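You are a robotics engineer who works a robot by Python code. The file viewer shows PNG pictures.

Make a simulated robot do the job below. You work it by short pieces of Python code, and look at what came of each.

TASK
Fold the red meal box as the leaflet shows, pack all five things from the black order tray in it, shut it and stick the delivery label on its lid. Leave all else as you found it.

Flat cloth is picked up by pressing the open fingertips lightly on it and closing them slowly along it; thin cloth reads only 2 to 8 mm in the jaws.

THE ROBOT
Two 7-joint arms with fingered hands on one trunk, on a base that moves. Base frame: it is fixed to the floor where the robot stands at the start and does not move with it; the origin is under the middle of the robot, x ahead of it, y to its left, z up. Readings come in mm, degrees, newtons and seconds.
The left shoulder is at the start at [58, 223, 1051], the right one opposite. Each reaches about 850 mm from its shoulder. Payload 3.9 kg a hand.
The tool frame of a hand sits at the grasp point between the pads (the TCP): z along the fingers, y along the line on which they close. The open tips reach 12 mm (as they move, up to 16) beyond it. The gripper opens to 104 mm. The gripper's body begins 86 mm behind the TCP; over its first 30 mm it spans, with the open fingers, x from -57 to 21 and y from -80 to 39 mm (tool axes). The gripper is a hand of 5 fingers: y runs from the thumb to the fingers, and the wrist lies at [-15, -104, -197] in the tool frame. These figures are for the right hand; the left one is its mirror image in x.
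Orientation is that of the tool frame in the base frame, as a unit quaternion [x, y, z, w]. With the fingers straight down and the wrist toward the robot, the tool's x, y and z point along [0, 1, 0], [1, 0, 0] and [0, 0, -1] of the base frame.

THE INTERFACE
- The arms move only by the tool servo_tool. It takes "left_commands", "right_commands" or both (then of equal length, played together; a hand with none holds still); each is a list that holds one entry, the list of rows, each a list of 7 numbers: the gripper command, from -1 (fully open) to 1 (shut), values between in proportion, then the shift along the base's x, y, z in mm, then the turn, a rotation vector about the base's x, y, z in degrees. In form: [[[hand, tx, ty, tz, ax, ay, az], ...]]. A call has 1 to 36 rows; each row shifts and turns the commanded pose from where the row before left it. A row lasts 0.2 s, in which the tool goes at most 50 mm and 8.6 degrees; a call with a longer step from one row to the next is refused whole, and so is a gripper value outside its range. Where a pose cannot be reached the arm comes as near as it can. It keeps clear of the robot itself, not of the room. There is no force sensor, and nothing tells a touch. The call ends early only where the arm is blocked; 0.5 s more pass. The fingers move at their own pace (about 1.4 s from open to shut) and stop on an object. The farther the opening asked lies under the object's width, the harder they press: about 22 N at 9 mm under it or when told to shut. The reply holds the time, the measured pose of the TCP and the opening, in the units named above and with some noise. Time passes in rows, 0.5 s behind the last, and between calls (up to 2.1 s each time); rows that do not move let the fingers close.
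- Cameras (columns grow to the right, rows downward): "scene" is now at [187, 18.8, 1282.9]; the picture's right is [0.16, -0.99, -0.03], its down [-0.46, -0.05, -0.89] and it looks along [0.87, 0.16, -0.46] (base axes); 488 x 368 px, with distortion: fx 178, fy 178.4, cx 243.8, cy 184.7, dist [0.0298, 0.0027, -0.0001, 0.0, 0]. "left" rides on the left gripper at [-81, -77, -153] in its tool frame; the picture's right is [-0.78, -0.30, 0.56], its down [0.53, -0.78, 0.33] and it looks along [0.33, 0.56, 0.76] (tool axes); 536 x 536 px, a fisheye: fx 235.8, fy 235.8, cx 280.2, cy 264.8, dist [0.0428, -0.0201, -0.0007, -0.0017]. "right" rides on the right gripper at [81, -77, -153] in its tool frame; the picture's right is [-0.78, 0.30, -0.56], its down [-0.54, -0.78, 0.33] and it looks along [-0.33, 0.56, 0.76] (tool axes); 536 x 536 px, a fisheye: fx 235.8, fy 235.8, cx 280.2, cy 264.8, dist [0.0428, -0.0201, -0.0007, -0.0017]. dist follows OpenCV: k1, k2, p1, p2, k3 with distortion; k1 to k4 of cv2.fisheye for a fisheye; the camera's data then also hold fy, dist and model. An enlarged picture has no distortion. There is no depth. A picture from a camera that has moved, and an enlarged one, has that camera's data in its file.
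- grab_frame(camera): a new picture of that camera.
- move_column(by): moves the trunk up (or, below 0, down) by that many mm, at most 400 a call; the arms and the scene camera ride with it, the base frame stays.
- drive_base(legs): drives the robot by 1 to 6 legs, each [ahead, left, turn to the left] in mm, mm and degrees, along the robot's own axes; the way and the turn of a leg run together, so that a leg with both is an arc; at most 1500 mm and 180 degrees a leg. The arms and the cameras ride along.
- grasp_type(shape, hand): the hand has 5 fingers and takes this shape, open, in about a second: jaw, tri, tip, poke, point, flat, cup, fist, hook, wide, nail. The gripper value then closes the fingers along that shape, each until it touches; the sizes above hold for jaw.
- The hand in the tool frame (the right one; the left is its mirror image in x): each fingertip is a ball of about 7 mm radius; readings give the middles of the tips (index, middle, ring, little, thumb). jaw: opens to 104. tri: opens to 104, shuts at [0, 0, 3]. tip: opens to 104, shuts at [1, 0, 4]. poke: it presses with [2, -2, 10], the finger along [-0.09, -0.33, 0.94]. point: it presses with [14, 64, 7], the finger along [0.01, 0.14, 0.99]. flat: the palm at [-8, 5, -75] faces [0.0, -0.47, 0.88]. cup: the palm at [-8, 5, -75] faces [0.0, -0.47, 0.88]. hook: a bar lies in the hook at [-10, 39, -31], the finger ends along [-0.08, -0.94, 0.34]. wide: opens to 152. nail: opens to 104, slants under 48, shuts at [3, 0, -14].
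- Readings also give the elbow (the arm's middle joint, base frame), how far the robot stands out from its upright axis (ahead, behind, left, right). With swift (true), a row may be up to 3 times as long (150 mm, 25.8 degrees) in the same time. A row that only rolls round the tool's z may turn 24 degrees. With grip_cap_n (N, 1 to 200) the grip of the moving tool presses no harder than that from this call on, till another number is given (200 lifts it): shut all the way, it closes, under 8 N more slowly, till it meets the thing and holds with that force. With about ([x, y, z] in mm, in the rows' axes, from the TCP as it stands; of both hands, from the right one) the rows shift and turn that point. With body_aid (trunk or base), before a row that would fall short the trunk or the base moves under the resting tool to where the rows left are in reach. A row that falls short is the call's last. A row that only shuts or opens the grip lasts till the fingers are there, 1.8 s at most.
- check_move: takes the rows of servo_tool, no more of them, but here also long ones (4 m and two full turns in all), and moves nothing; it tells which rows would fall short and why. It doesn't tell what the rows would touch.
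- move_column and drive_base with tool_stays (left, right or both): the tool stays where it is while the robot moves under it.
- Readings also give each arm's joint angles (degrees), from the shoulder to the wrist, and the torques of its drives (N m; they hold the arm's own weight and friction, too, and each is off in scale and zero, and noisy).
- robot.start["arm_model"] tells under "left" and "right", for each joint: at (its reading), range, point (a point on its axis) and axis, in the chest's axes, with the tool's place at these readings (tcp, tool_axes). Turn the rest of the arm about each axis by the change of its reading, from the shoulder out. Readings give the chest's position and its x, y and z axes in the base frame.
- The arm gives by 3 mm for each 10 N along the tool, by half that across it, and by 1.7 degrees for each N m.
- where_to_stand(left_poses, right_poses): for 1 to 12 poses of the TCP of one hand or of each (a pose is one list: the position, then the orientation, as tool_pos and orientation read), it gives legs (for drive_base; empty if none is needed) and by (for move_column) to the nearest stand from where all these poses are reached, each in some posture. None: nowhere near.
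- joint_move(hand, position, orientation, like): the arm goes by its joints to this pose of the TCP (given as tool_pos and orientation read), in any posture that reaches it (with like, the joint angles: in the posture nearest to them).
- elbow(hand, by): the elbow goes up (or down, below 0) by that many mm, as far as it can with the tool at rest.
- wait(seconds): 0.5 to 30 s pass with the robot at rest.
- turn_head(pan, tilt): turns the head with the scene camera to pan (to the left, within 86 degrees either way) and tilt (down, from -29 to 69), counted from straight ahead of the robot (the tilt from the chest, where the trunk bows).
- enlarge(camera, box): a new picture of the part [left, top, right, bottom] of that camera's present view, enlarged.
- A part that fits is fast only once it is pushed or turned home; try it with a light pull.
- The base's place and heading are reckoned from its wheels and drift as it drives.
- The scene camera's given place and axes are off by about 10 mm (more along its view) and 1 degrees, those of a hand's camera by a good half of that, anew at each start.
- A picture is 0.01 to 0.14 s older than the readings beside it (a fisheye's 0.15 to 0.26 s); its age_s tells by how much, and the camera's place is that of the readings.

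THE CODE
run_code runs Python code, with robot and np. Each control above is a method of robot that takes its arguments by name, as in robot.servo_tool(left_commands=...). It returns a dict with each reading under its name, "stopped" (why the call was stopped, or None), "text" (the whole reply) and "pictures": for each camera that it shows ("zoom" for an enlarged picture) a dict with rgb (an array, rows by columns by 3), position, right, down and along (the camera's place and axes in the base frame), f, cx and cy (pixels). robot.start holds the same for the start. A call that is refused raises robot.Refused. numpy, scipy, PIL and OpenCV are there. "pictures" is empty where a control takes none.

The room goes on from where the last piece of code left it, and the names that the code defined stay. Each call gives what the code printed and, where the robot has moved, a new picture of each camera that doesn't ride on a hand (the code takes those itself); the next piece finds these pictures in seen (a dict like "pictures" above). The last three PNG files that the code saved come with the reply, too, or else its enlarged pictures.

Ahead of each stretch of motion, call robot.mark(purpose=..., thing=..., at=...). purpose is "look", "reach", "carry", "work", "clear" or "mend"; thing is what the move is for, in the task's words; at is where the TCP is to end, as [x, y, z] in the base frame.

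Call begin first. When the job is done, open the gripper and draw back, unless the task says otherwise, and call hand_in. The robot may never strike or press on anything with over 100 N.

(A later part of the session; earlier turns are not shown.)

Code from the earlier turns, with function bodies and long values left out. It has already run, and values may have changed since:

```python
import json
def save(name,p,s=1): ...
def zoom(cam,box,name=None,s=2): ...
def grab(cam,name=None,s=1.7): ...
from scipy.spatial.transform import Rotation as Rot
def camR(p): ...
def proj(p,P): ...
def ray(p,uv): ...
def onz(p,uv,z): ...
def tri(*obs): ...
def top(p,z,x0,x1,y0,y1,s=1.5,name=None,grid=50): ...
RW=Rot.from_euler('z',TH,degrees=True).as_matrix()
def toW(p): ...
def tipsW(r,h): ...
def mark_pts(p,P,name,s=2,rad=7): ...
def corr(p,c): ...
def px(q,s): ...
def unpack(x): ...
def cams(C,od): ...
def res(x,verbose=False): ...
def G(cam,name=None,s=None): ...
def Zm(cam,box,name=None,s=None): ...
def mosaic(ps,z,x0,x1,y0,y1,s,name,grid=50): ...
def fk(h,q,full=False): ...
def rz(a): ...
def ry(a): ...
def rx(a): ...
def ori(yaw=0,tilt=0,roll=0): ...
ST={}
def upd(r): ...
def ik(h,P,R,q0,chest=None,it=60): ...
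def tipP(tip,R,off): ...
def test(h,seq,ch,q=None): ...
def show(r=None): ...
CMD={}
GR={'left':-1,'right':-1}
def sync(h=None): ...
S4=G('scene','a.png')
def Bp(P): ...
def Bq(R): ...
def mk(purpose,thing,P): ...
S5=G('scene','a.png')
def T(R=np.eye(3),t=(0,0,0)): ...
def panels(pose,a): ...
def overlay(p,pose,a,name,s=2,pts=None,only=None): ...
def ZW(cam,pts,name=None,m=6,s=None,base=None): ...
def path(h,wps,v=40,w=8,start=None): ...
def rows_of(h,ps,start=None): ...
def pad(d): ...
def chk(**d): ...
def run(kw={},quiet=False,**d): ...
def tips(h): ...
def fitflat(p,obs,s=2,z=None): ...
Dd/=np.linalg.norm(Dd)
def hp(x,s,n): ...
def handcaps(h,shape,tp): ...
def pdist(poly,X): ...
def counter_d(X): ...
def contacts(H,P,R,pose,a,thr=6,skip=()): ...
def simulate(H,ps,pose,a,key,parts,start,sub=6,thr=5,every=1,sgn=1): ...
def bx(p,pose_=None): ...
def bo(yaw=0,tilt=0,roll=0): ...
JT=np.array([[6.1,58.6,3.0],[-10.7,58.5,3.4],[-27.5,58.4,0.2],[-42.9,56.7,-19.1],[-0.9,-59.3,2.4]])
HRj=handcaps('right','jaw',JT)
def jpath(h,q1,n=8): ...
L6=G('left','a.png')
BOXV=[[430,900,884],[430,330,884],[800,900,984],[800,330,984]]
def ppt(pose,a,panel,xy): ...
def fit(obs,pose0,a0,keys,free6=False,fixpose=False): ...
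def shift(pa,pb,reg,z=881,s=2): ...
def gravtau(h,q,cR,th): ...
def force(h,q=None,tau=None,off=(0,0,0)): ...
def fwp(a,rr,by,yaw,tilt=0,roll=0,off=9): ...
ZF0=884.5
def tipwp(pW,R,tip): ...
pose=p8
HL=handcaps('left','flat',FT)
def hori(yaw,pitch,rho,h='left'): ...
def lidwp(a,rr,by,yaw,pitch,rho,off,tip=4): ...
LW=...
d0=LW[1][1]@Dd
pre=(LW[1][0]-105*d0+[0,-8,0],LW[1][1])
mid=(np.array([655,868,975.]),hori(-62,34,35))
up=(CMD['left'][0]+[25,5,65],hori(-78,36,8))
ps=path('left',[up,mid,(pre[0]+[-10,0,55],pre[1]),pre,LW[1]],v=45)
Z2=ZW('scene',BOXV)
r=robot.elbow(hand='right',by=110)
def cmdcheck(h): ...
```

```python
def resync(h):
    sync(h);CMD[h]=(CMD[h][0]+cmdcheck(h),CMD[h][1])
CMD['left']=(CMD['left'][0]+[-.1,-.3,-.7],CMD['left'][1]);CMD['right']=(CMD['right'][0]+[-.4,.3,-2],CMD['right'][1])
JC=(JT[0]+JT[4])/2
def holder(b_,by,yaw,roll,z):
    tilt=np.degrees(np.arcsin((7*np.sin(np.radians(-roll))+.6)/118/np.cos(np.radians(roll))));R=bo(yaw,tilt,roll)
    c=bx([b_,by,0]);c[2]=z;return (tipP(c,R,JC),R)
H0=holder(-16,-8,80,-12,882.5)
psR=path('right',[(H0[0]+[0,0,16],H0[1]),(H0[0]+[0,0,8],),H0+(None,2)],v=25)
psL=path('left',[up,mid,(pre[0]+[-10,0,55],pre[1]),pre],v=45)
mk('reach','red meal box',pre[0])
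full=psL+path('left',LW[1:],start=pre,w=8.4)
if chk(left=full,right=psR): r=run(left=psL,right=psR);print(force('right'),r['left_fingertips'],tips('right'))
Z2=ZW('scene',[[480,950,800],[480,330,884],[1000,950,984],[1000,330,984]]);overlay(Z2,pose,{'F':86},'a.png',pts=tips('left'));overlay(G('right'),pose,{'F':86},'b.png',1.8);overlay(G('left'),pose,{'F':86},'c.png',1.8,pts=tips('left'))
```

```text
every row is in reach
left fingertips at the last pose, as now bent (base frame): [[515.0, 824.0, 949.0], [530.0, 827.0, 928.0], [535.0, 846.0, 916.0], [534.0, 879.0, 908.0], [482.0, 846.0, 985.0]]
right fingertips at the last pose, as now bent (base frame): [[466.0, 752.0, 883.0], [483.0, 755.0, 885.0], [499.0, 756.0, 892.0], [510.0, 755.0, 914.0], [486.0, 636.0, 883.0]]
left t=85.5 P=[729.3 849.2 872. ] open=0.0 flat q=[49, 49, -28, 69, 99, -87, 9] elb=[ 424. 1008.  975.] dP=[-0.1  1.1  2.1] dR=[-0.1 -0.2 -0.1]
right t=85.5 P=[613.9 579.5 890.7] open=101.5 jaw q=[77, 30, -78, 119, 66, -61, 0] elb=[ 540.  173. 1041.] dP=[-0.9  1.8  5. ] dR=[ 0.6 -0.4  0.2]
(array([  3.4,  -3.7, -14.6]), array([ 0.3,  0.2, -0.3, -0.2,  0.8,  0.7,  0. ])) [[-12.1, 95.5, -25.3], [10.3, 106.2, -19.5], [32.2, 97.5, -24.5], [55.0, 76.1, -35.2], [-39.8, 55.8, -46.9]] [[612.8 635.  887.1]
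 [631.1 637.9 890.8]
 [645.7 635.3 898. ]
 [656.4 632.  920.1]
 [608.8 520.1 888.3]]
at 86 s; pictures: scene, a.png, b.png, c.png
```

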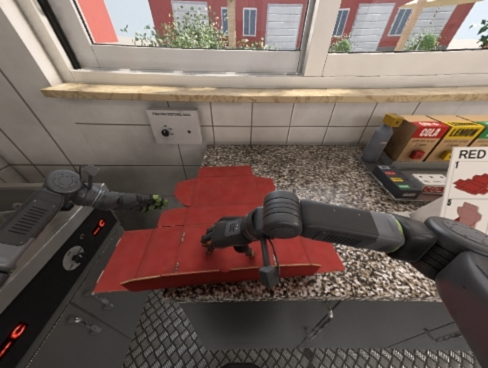

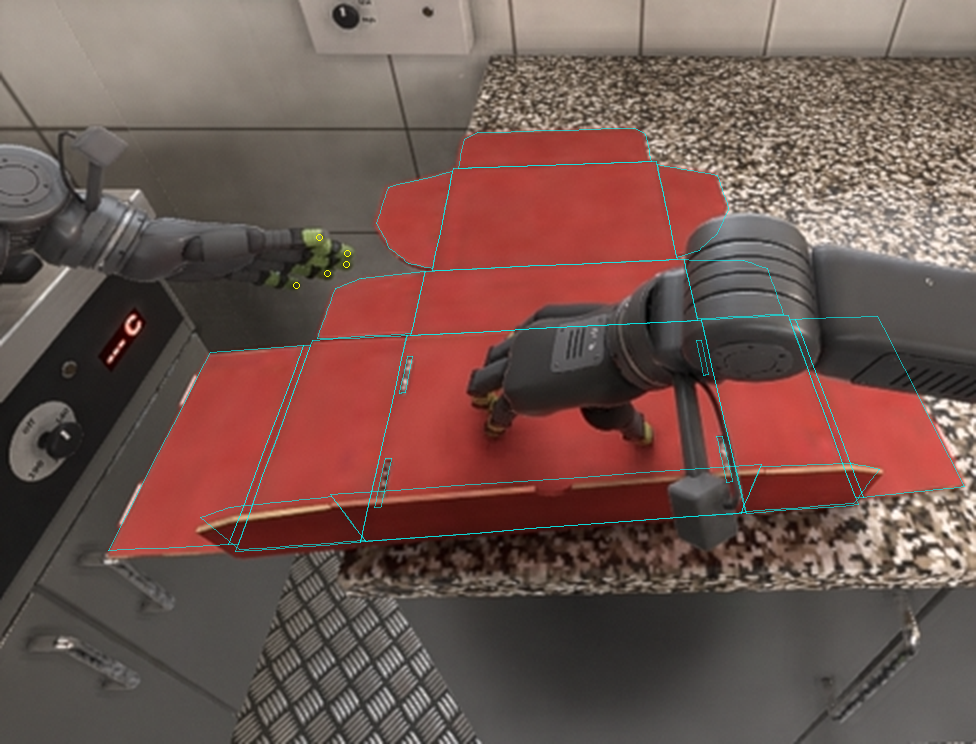

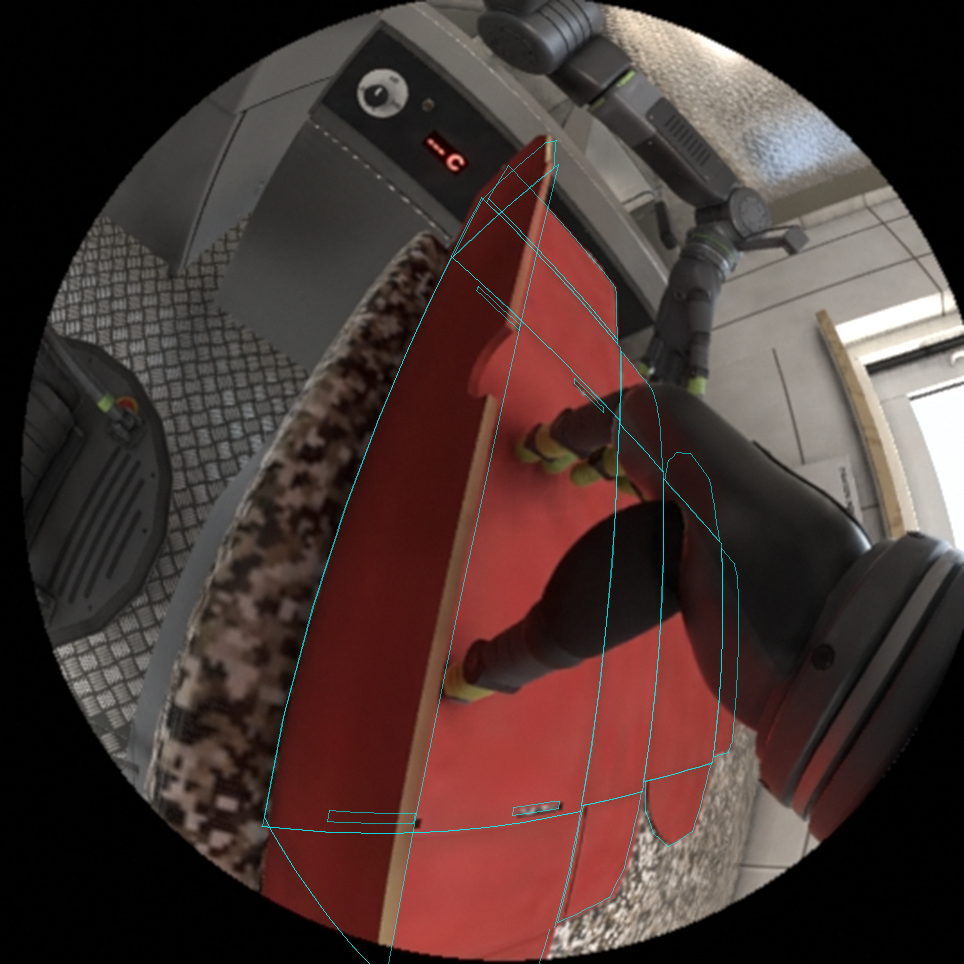

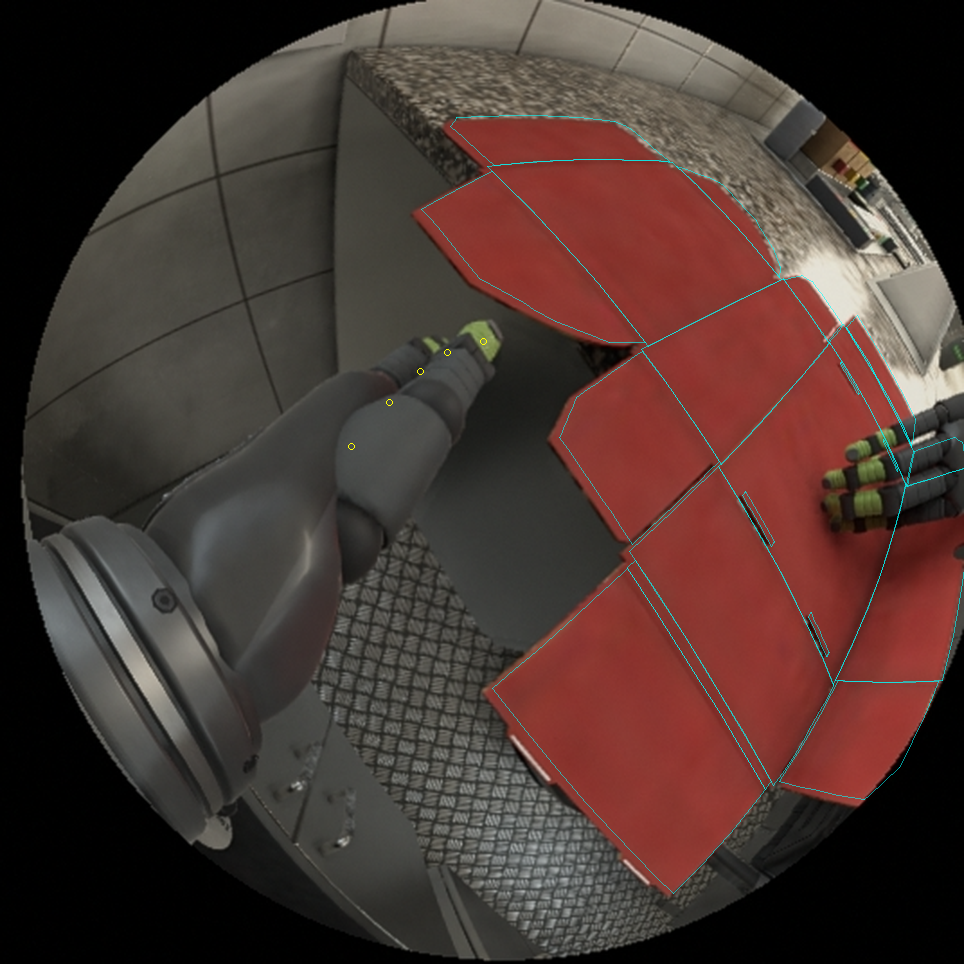

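```python
mk('reach','red meal box',CMD['left'][0])
r=robot.elbow(hand='left',by=90);upd(r);show();print(cmdcheck('left'))
R2=G('right');Z2=ZW('scene',[[480,950,800],[480,330,884],[1000,950,984],[1000,330,984]],'a.png');save('b.png',R2,1.8)
chk(left=path('left',LW[1:],w=8.4))
Zm('left',[330,380,536,536]) ;Zm('scene',[0,150,130,260],'c.png');
```

```text
left t=87.3 P=[729.4 849.9 871.5] open=0.0 flat q=[73, 60, -76, 69, 128, -69, 1] elb=[ 426. 1039. 1065.] dP=[-0.   1.9  1.6] dR=[ 0.  -0.3 -0.2]
right t=87.3 P=[614.2 579.  891.1] open=100.9 jaw q=[77, 30, -78, 119, 66, -61, 0] elb=[ 536.  174. 1036.] dP=[-0.6  1.2  5.4] dR=[ 0.6 -0.4  0.1]
[-0.2 -0.1 -0. ]
every row is in reach
left fingertips at the last pose, as now bent (base frame): [[515.0, 824.0, 949.0], [530.0, 827.0, 928.0], [535.0, 846.0, 916.0], [534.0, 879.0, 908.0], [482.0, 846.0, 985.0]]
at 87 s; pictures: scene, a.png, b.png, c.png
```

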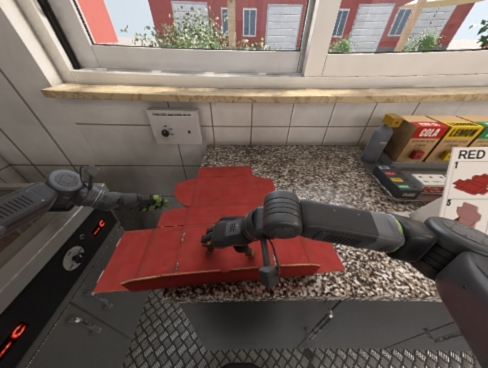

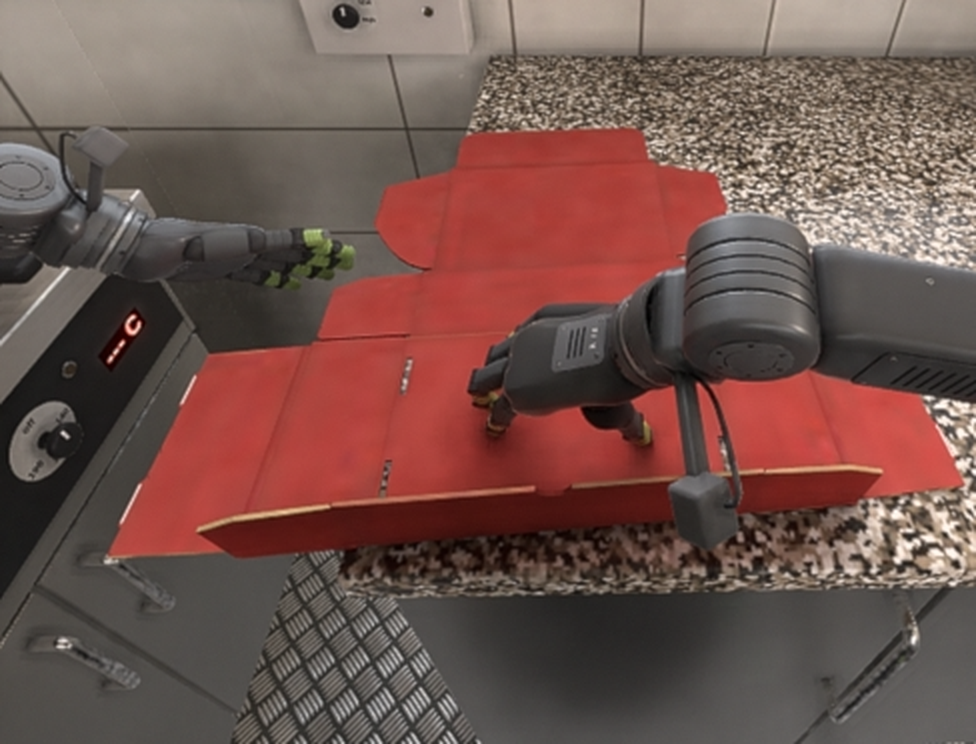

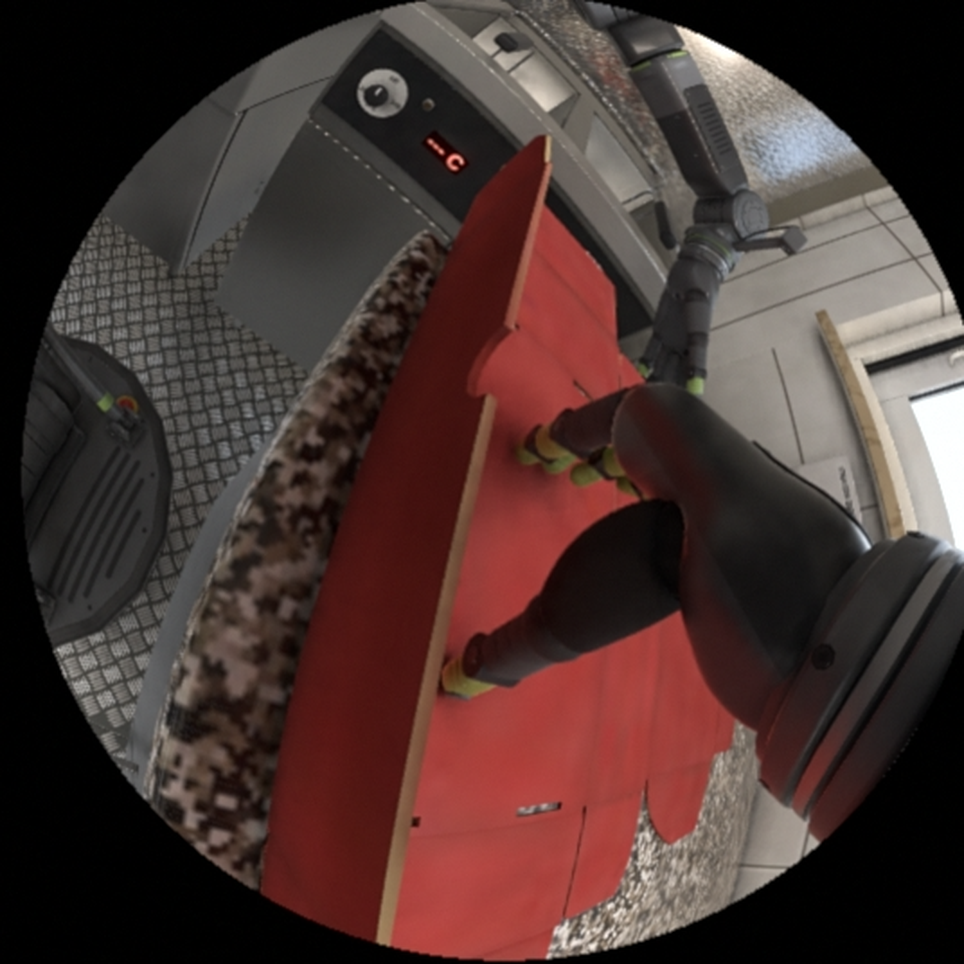

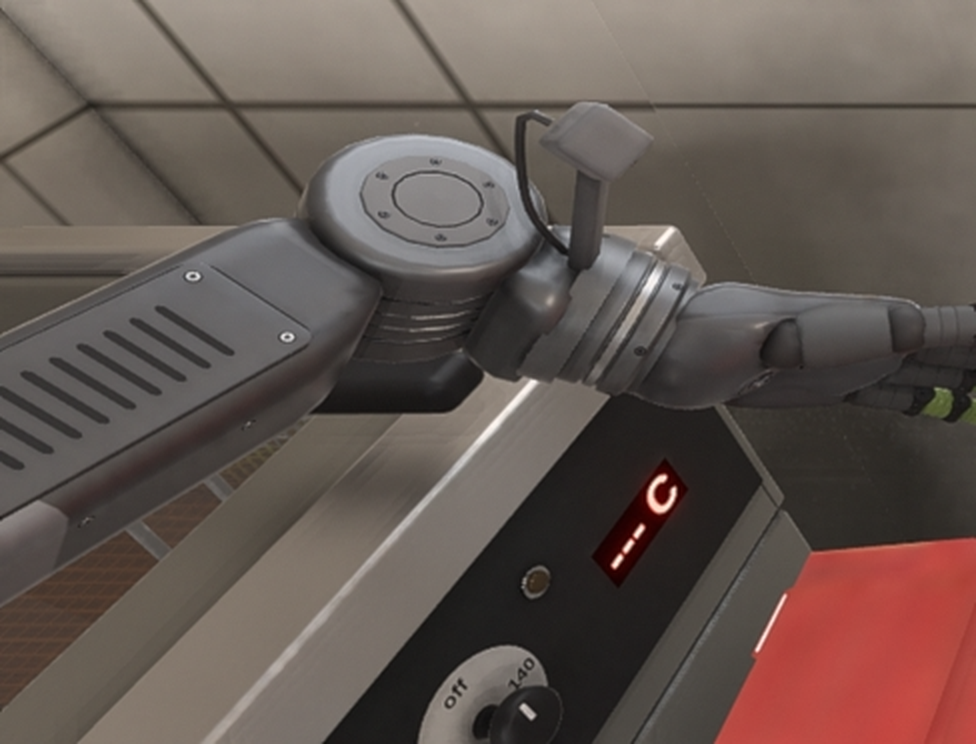

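```python
obs=[(Z2,2,(406,375),'floor',(46,126.7)),(Z2,2,(207,353),'IL',(78,-80)),(Z2,2,(107,557),'IL',(78,80)),(Z2,2,(962,487),'IR',(78,-80)),(Z2,2,(552,496),'F',(70,0)),(Z2,2,(881,471),'eFR',(61,82)),(Z2,2,(198,530),'eFL',(61,-82)),(R2,1.8,(538,809),'floor',(46,-126.7)),(R2,1.8,(477,370),'F',(70,0))]
fit(obs,pose,{'F':84},['F','eFL','SL'],False)
LW=[lidwp(0,135,222,-50,36,62,38),lidwp(0,162,174,-50,36,62,38),lidwp(12,162,172,-52,33,62,27),lidwp(26,162,170,-56,29,64,23),lidwp(40,160,163,-61,25,66,22),lidwp(55,156,152,-66,21,68,21),lidwp(70,148,143,-72,18,70,19),lidwp(85,136,138,-77,16,72,16)]
psL=path('left',[LW[1]+(None,3)]+[w+(None,2) for w in LW[2:]],v=45)
H0=holder(-16,-8,80,-12,880.5)
mk('work','red meal box',LW[-1][0])
r=run(left=psL,right=path('right',[H0]));print(force('left'),force('right'),r['left_fingertips'])
LIDV=[[480,900,884],[480,330,884],[800,900,1230],[800,330,1230]]
Z2=ZW('scene',LIDV);aa={'F':83,'B':72,'lid':18,'wL':12};overlay(Z2,pose,aa,'a.png',pts=tips('left'));L2=G('left');overlay(L2,pose,aa,'c.png',1.8,pts=tips('left'))
```

```text
pose [627.2 587.    5.1] {'F': 84.2, 'eFL': -1.9, 'SL': 0.4} res [0.8 1.2 1.7 2.2 2.3 0.3 0.5 1.6 1.4]
left t=90.9 P=[671.6 761.1 970.2] open=0.0 flat q=[71, 57, -67, 77, 146, -80, -7] elb=[ 438. 1031. 1055.] dP=[3.3 2.7 0.8] dR=[-0.9 -0.5  1. ]
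right t=90.9 P=[614.4 579.4 890.3] open=96.2 jaw q=[77, 29, -79, 119, 65, -62, 0] elb=[ 540.  174. 1040.] dP=[-0.4  1.7  6.6] dR=[ 0.  -0.4  0. ]
(array([-2.5, -6.4, -4.5]), array([ 0.3, -0.3, -0.4, -0.5,  0.2, -0.5, -0.2])) (array([  4.5,   0.2, -18.6]), array([ 0.6,  0.1, -0.6, -0.3,  0.7,  0.5,  0. ])) [[-11.3, 99.2, -27.5], [10.3, 106.2, -19.5], [32.2, 97.5, -24.5], [55.0, 76.1, -35.2], [-47.0, 53.2, -46.7]]
at 92 s; pictures: scene, a.png, c.png
```

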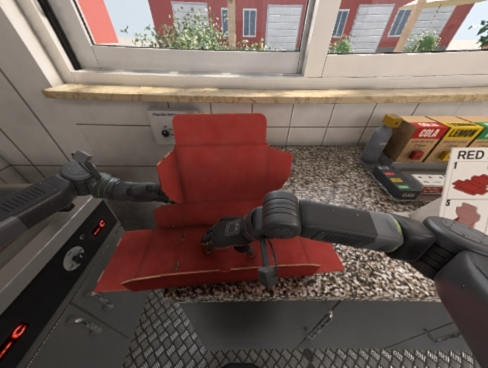

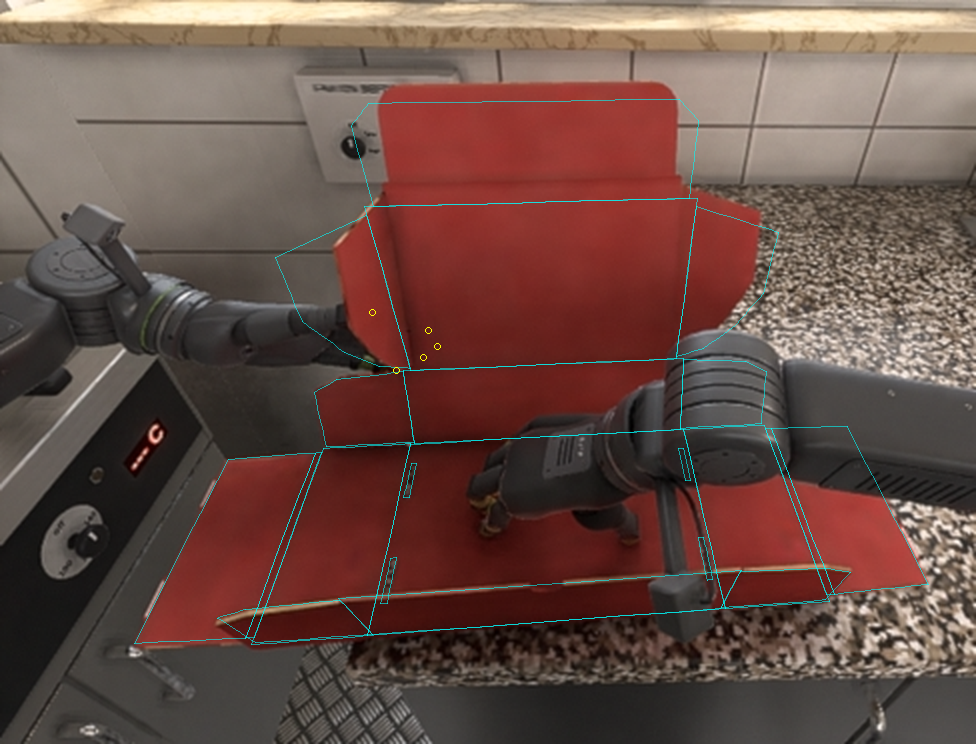

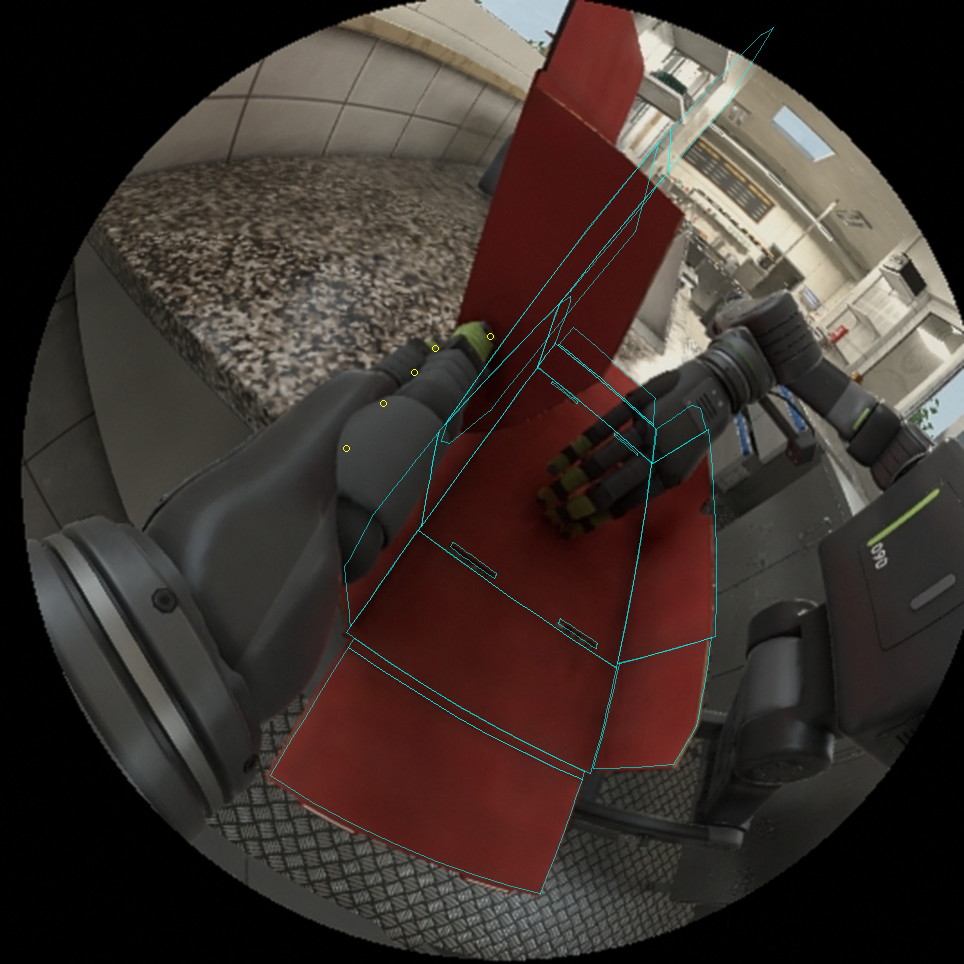

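```python
pose=[627.2,587,5.0]
obs=[(Z2,2,(334,245),'wL',(137,70)),(Z2,2,(760,211),'wR',(137,-70)),(Z2,2,(393,84),'tuck',(75,102)),(Z2,2,(660,82),'tuck',(75,-102)),(Z2,2,(686,177),'lid',(169,-123)),(L2,1.8,(685,213),'wL',(137,70)),(L2,1.8,(538,72),'lid',(169,123)),(Z2,2,(314,393),'eBL',(61,82)),(Z2,2,(677,358),'B',(79,-123))]
_,aa=fit(obs,pose,{'F':84,'B':70,'lid':5,'wL':60},['B','lid','wL','eBL','tuck'],False,True)
overlay(Z2,pose,aa,'a.png',pts=tips('left'));overlay(L2,pose,aa,'c.png',1.8,pts=tips('left'))
HLn=handcaps('left','flat',r['left_fingertips']);print(contacts(HLn,*ST['left'],pose,aa,15))
def tobox(P,q=None):
    q=q or pose;return (np.array(P)-[q[0],q[1],ZF0])@rz(q[2])
print(tobox(tips('left')))
```

```text
pose [627.2 587.    5. ] {'F': 84.0, 'B': 69.8, 'lid': 3.0, 'wL': 72.9, 'eBL': 0.1, 'tuck': 2.1} res [1.1 1.6 0.5 0.5 3.1 2.1 1.  0.1 1.8]
[('wL', 'thumb', 3.1), ('lid', 'idx', 4.6), ('wL', 'idx', 4.6)]
[[140.6 106.5  98.3]
 [144.6 103.4  74.7]
 [148.  119.7  57.3]
 [147.5 149.1  42.4]
 [116.  141.2 142.4]]
at 92 s; pictures: a.png, c.png
```

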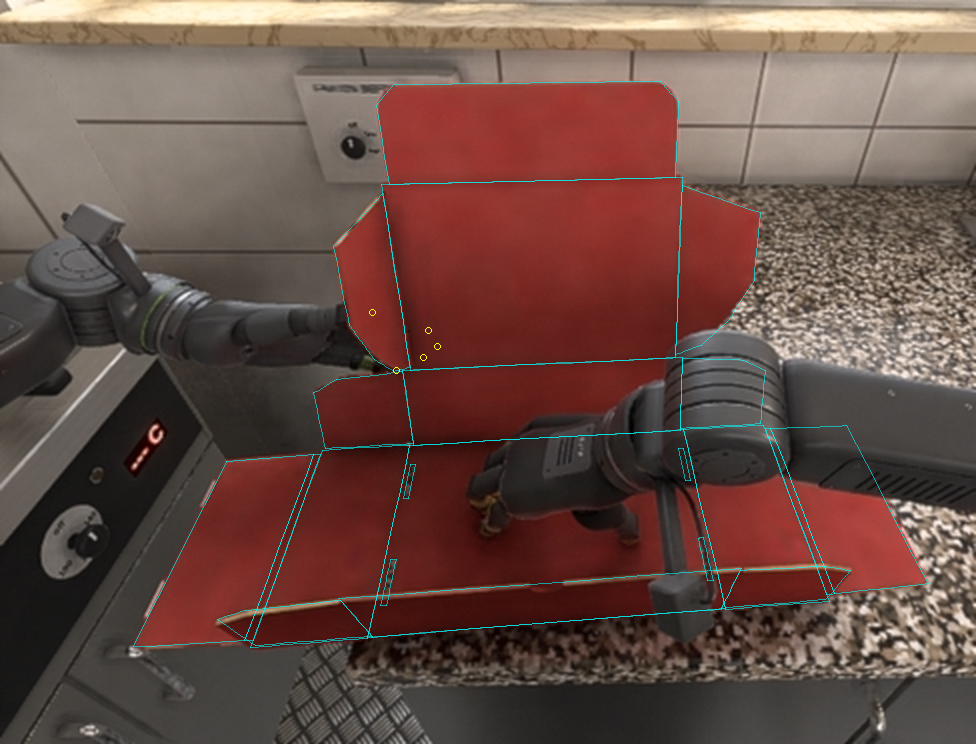

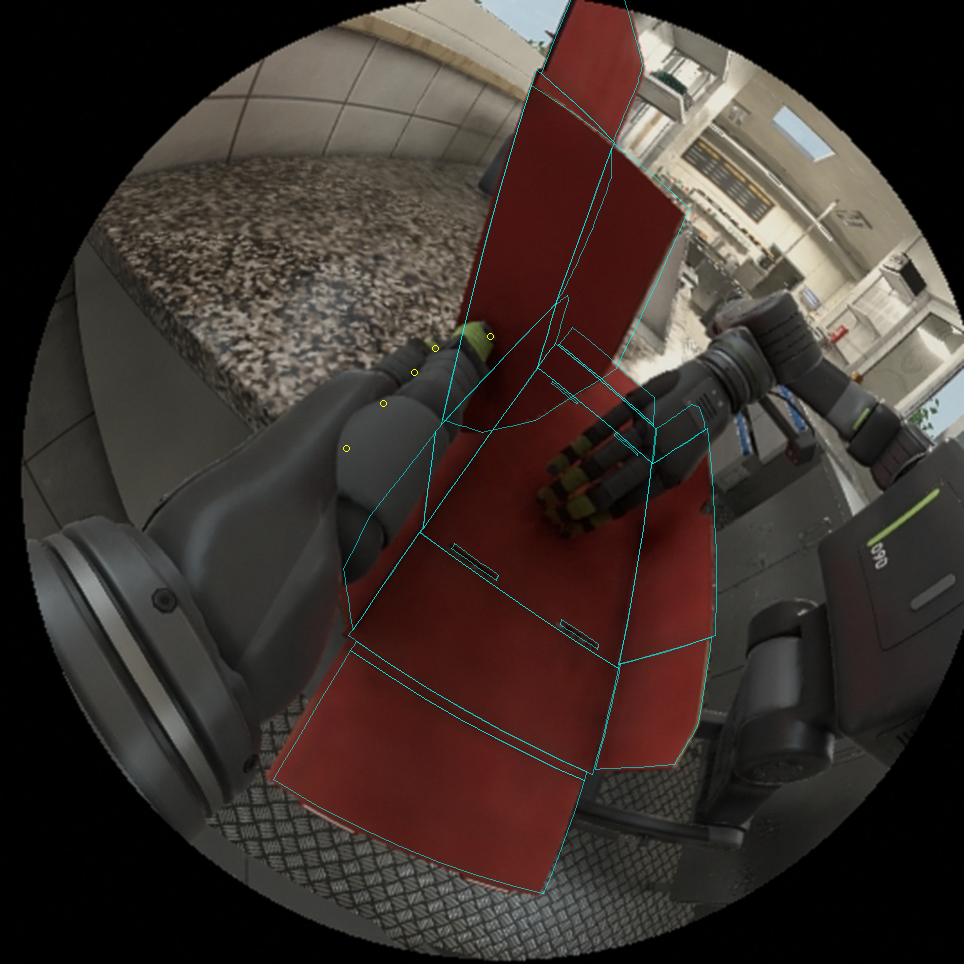

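```python
LW2=[lidwp(70,104,112,-78,16,76,9,0),lidwp(84,102,112,-80,16,76,9,0),lidwp(97,100,112,-81,16,72,8,0),lidwp(110,100,111,-81,16,63,8,0),lidwp(122,100,110,-81,17,52,8,0),lidwp(132,100,110,-81,18,43,8,0),lidwp(140,100,110,-81,18,36,8,0)]
psL=path('left',[w+(None,2) for w in LW2],w=8.4)
simulate(HL,psL,pose,{'F':84,'B':60,'wL':60},'B',['lid','B'],CMD['left'],thr=7)
H1=holder(-16,-8,80,-34,882.5)
psR=path('right',[(CMD['right'][0],None,None,4),H1+(None,6)])
for B_ in(130,137): print([c for c in contacts(HRj,H1[0]+[0,0,7],H1[1],pose,{'F':84,'B':B_,'wL':45},6) if c[0] not in('floor','counter')])
chk(left=psL,right=psR)
test('left',[(str(i),w[0],w[1]) for i,w in enumerate(LW2)],ST['chest']);test('right',[('h',*H1)],ST['chest'])
```

```text
0 [666. 763. 971.] B 72 [('lid', 'idx', 1.0), ('wL', 'thumb', 1.0), ('wL', 'idx', 1.0)]
1 [665. 767. 973.] B 72 [('lid', 'idx', 1.4), ('wL', 'idx', 1.4), ('wL', 'thumb', 5.3)]
2 [654. 767. 976.] B 78 [('lid', 'idx', 0.7), ('wL', 'idx', 0.7)]
3 [642. 768. 979.] B 85 [('lid', 'idx', 1.2), ('wL', 'idx', 1.2), ('eBL', 'lit', 5.7)]
4 [632. 768. 977.] B 92 [('lid', 'idx', 0.9), ('wL', 'idx', 0.9), ('eBL', 'lit', 3.9), ('eBL', 'ring', 5.5), ('B', 'mid', 6.6), ('lid', 'mid', 6.6), ('wL', 'mid', 6.6), ('eBL', 'mid', 6.9)]
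5 [621. 769. 975.] B 98 [('lid', 'idx', 0.4), ('wL', 'idx', 0.4), ('eBL', 'lit', 2.1), ('eBL', 'ring', 4.0), ('B', 'mid', 4.5), ('lid', 'mid', 4.5), ('wL', 'mid', 4.5), ('eBL', 'mid', 4.9)]
6 [613. 769. 969.] B 104 [('lid', 'idx', 0.5), ('wL', 'idx', 0.5), ('eBL', 'lit', 2.9), ('lid', 'mid', 3.8), ('B', 'mid', 3.9), ('wL', 'mid', 3.9), ('eBL', 'mid', 4.3), ('eBL', 'ring', 4.4), ('B', 'ring', 6.6)]
7 [604. 770. 962.] B 110 [('lid', 'idx', 0.4), ('wL', 'idx', 0.4), ('B', 'mid', 2.9), ('lid', 'mid', 2.9), ('wL', 'mid', 3.0), ('eBL', 'lit', 3.5), ('eBL', 'mid', 4.0), ('eBL', 'ring', 4.5), ('B', 'ring', 5.1)]
8 [598. 771. 955.] B 116 [('lid', 'idx', 0.2), ('wL', 'idx', 0.4), ('B', 'mid', 2.2), ('lid', 'mid', 2.5), ('wL', 'mid', 2.8), ('eBL', 'mid', 3.9), ('B', 'ring', 4.8), ('eBL', 'ring', 5.0), ('eBL', 'lit', 5.3)]
9 [592. 772. 947.] B 122 [('lid', 'idx', 0.5), ('wL', 'idx', 1.2), ('B', 'mid', 1.9), ('lid', 'mid', 2.3), ('wL', 'mid', 3.1), ('B', 'ring', 4.7), ('eBL', 'mid', 4.7), ('eBL', 'ring', 5.2), ('eBL', 'lit', 6.0)]
10 [589. 774. 940.] B 127 [('lid', 'idx', 0.5), ('B', 'mid', 1.5), ('wL', 'idx', 1.7), ('lid', 'mid', 2.1), ('wL', 'mid', 3.3), ('B', 'ring', 4.5), ('eBL', 'mid', 4.9), ('eBL', 'ring', 5.2), ('eBL', 'lit', 6.6)]
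11 [585. 775. 933.] B 132 [('lid', 'idx', 0.2), ('B', 'mid', 0.8), ('lid', 'mid', 1.3), ('wL', 'idx', 1.8), ('wL', 'mid', 3.1), ('B', 'ring', 4.1), ('eBL', 'ring', 4.9), ('eBL', 'mid', 5.0), ('eBL', 'lit', 6.9)]
12 [584. 776. 926.] B 136 [('lid', 'idx', 0.6), ('B', 'mid', 0.8), ('lid', 'mid', 1.4), ('wL', 'idx', 2.5), ('wL', 'mid', 3.6), ('B', 'ring', 4.1), ('eBL', 'ring', 5.2), ('eBL', 'mid', 5.3)]
13 [582. 777. 920.] B 141 [('B', 'mid', 0.6), ('lid', 'idx', 0.9), ('lid', 'mid', 1.1), ('wL', 'idx', 3.1), ('wL', 'mid', 3.8), ('B', 'ring', 4.0), ('eBL', 'ring', 5.2), ('eBL', 'mid', 5.6)]
[('tuck', 'wrist', 2.4), ('F', 'palm', 2.8), ('lid', 'palm', 2.9)]
[('tuck', 'wrist', -31.3), ('lid', 'wrist', -22.8), ('lid', 'palm', -14.5), ('lid', 'lit', -9.9), ('wR', 'wrist', -4.8), ('F', 'palm', 2.8), ('B', 'lit', 3.7), ('lid', 'ring', 5.0)]
every row is in reach
left fingertips at the last pose, as now bent (base frame): [[470.0, 817.0, 956.0], [489.0, 819.0, 939.0], [499.0, 838.0, 930.0], [504.0, 871.0, 925.0], [433.0, 840.0, 986.0]]
right fingertips at the last pose, as now bent (base frame): [[464.0, 752.0, 882.0], [479.0, 754.0, 891.0], [490.0, 755.0, 904.0], [493.0, 752.0, 928.0], [486.0, 635.0, 882.0]]
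0          [ 71.  57. -68.  75. 147. -83.  -5.] 0.3 0.0 elb [ 437. 1031. 1052.] wr [ 733.  970. 1040.] 525
1          [ 70.  60. -68.  80. 148. -83.  -5.] 0.0 0.0 elb [ 424. 1040. 1056.] wr [ 718.  968. 1045.] 510
2          [ 69.  63. -67.  85. 147. -82.  -7.] 0.0 0.0 elb [ 409. 1049. 1059.] wr [ 700.  965. 1049.] 491
3          [ 68.  66. -66.  91. 143. -78. -14.] 0.0 0.0 elb [ 392. 1059. 1064.] wr [ 678.  959. 1055.] 469
4          [ 67.  69. -66.  97. 138. -75. -20.] 0.0 0.0 elb [ 378. 1066. 1069.] wr [ 659.  951. 1063.] 447
5          [ 66.  72. -66. 102. 134. -72. -25.] 0.0 0.0 elb [ 367. 1071. 1074.] wr [ 642.  945. 1067.] 429
6          [ 65.  73. -65. 105. 131. -69. -30.] 0.0 0.0 elb [ 357. 1075. 1076.] wr [ 629.  941. 1064.] 416
h          [ 73.  30. -85. 130.  34. -64.   7.] 0.2 0.0 elb [ 531.  173. 1021.] wr [ 508.  473. 1054.] 302
at 94 s; pictures: scene
```

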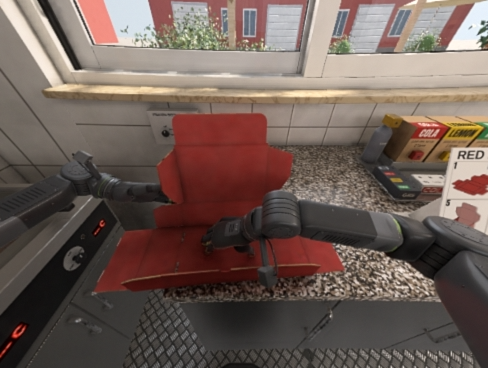

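```python
H1=holder(-18,-8,80,-37,881.5)
psR=path('right',[(CMD['right'][0],None,None,4),H1+(None,6)])
mk('work','red meal box',LW2[-1][0])
r=run(left=psL,right=psR);print(force('left'),force('right'),r['left_fingertips'],r['right_fingertips'])
Z2=ZW('scene',[[380,900,884],[380,330,884],[800,900,1130],[800,330,1130]]);aa={'F':83,'B':134,'wL':50};overlay(Z2,pose,aa,'a.png',pts=tips('left'));L2=G('left');overlay(L2,pose,aa,'c.png',1.8,pts=tips('left'));R2=G('right');overlay(R2,pose,aa,'b.png',1.8)
```

```text
left t=98.0 P=[581.7 777.1 922.2] open=0.0 flat q=[64, 74, -65, 106, 132, -68, -31] elb=[ 353. 1073. 1078.] dP=[ 0.  -0.1  2.6] dR=[-0.6 -0.5  0.7]
right t=98.0 P=[609.6 578.6 892. ] open=94.8 jaw q=[73, 29, -85, 132, 29, -67, 8] elb=[ 533.  175. 1014.] dP=[-0.8  1.   6.8] dR=[-0.5 -0.7 -0.3]
(array([-4.1,  0.1, -7.9]), array([ 0.1,  0. , -0.2, -0.1,  0.2,  0.1, -0.1])) (array([  5.2,   0.6, -15.3]), array([ 1. ,  0.2, -0.8, -0.1,  0.6,  0.7,  0.1])) [[-12.2, 99.7, -29.0], [11.5, 107.2, -21.6], [33.1, 97.6, -24.4], [55.0, 76.1, -35.2], [-41.1, 56.1, -46.6]] [[5.9, 58.0, 2.9], [-10.9, 59.6, 4.6], [-27.5, 58.4, 0.2], [-42.9, 56.7, -19.1], [-2.2, -58.6, 0.5]]
at 100 s; pictures: scene, a.png, c.png, b.png
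```

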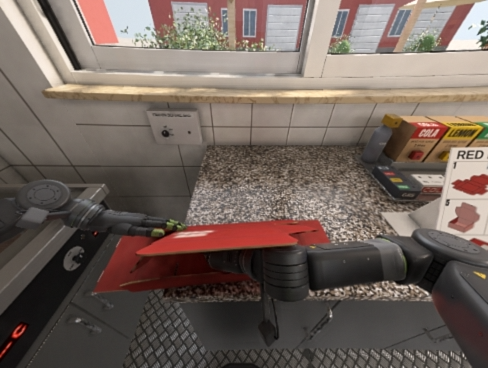

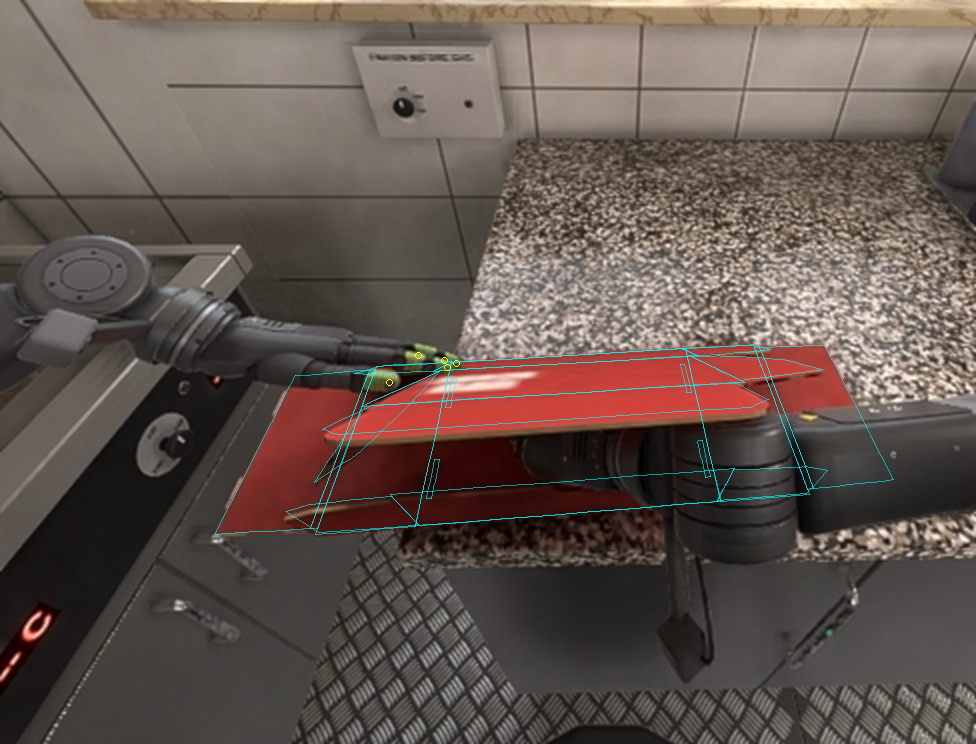

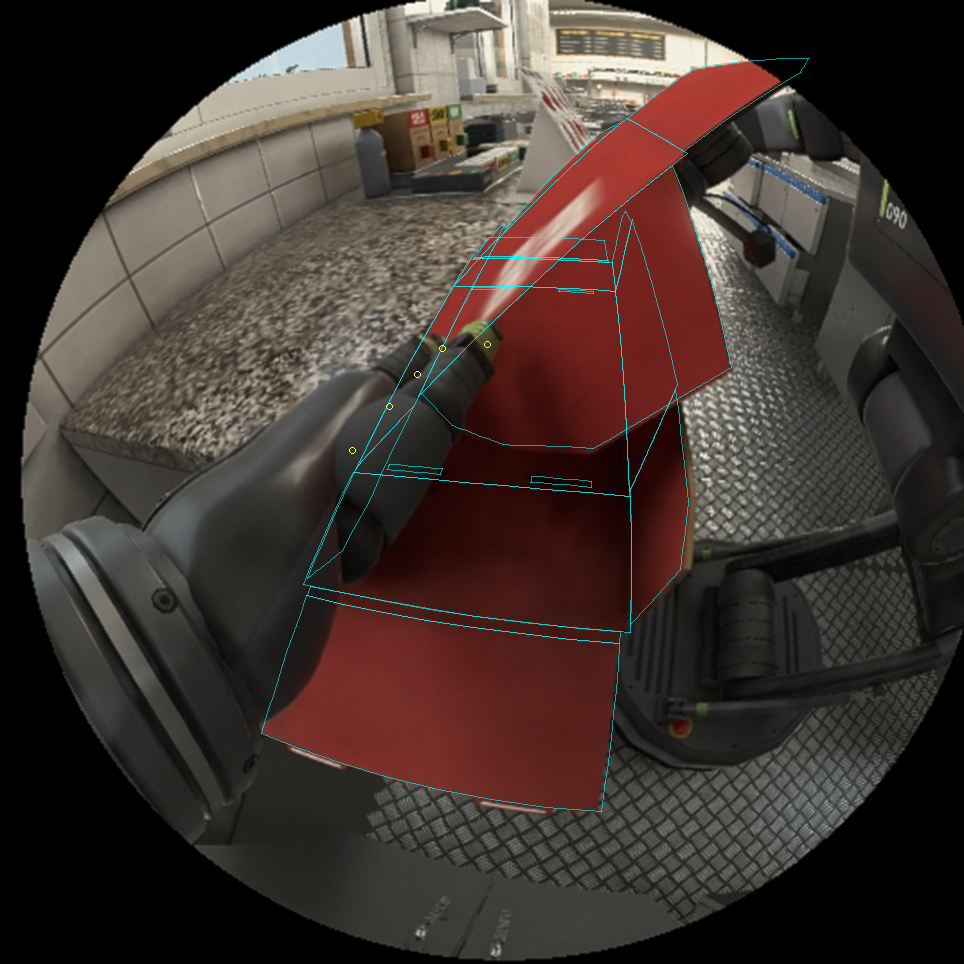

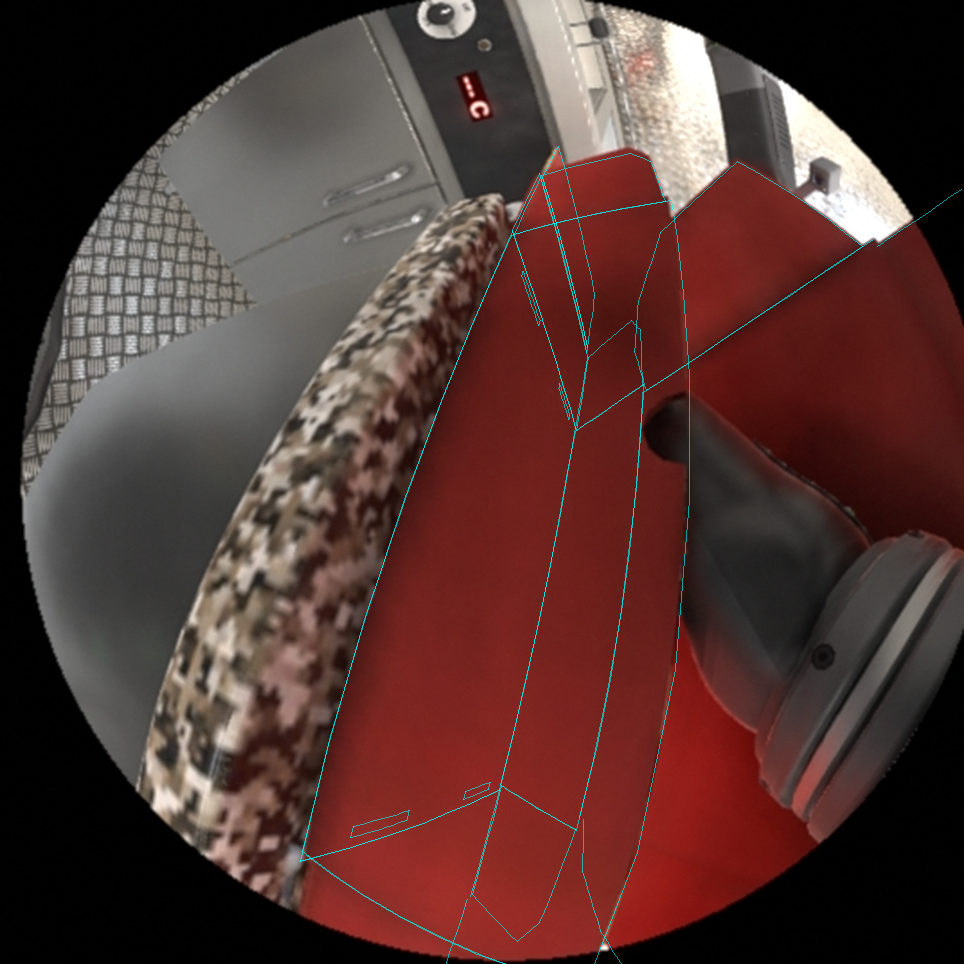

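```python
back=[LW2[5],LW2[4],LW2[3],lidwp(97,100,115,-81,16,66,8,0),lidwp(84,100,122,-80,16,68,10,0),lidwp(74,98,135,-80,16,68,12,0)]
psL=path('left',back,w=8.4)
H2=holder(-16,-8,82,-12,883)
psR=path('right',[(CMD['right'][0],None,None,2),H2+(None,5)])
mk('clear','red meal box',back[-1][0])
r=run(left=psL,right=psR)
Z2=ZW('scene',LIDV);aa={'F':83,'B':88,'wL':45};overlay(Z2,pose,aa,'a.png',pts=tips('left'));L2=G('left');overlay(L2,pose,aa,'c.png',1.8,pts=tips('left'));R2=G('right');overlay(R2,pose,aa,'b.png',1.8)
```

```text
left t=102.7 P=[662.6 797.  961.1] open=0.0 flat q=[71, 58, -67, 72, 144, -88, -14] elb=[ 436. 1031. 1055.] dP=[-0.3  1.3 -0.2] dR=[-0.3  0.1  0.1]
right t=102.7 P=[613.8 577.7 892.5] open=93.9 jaw q=[78, 30, -80, 118, 68, -60, -3] elb=[ 541.  173. 1048.] dP=[-0.2 -0.1  6.3] dR=[-0.2 -0.3 -0.1]
at 105 s; pictures: scene, a.png, c.png, b.png
```

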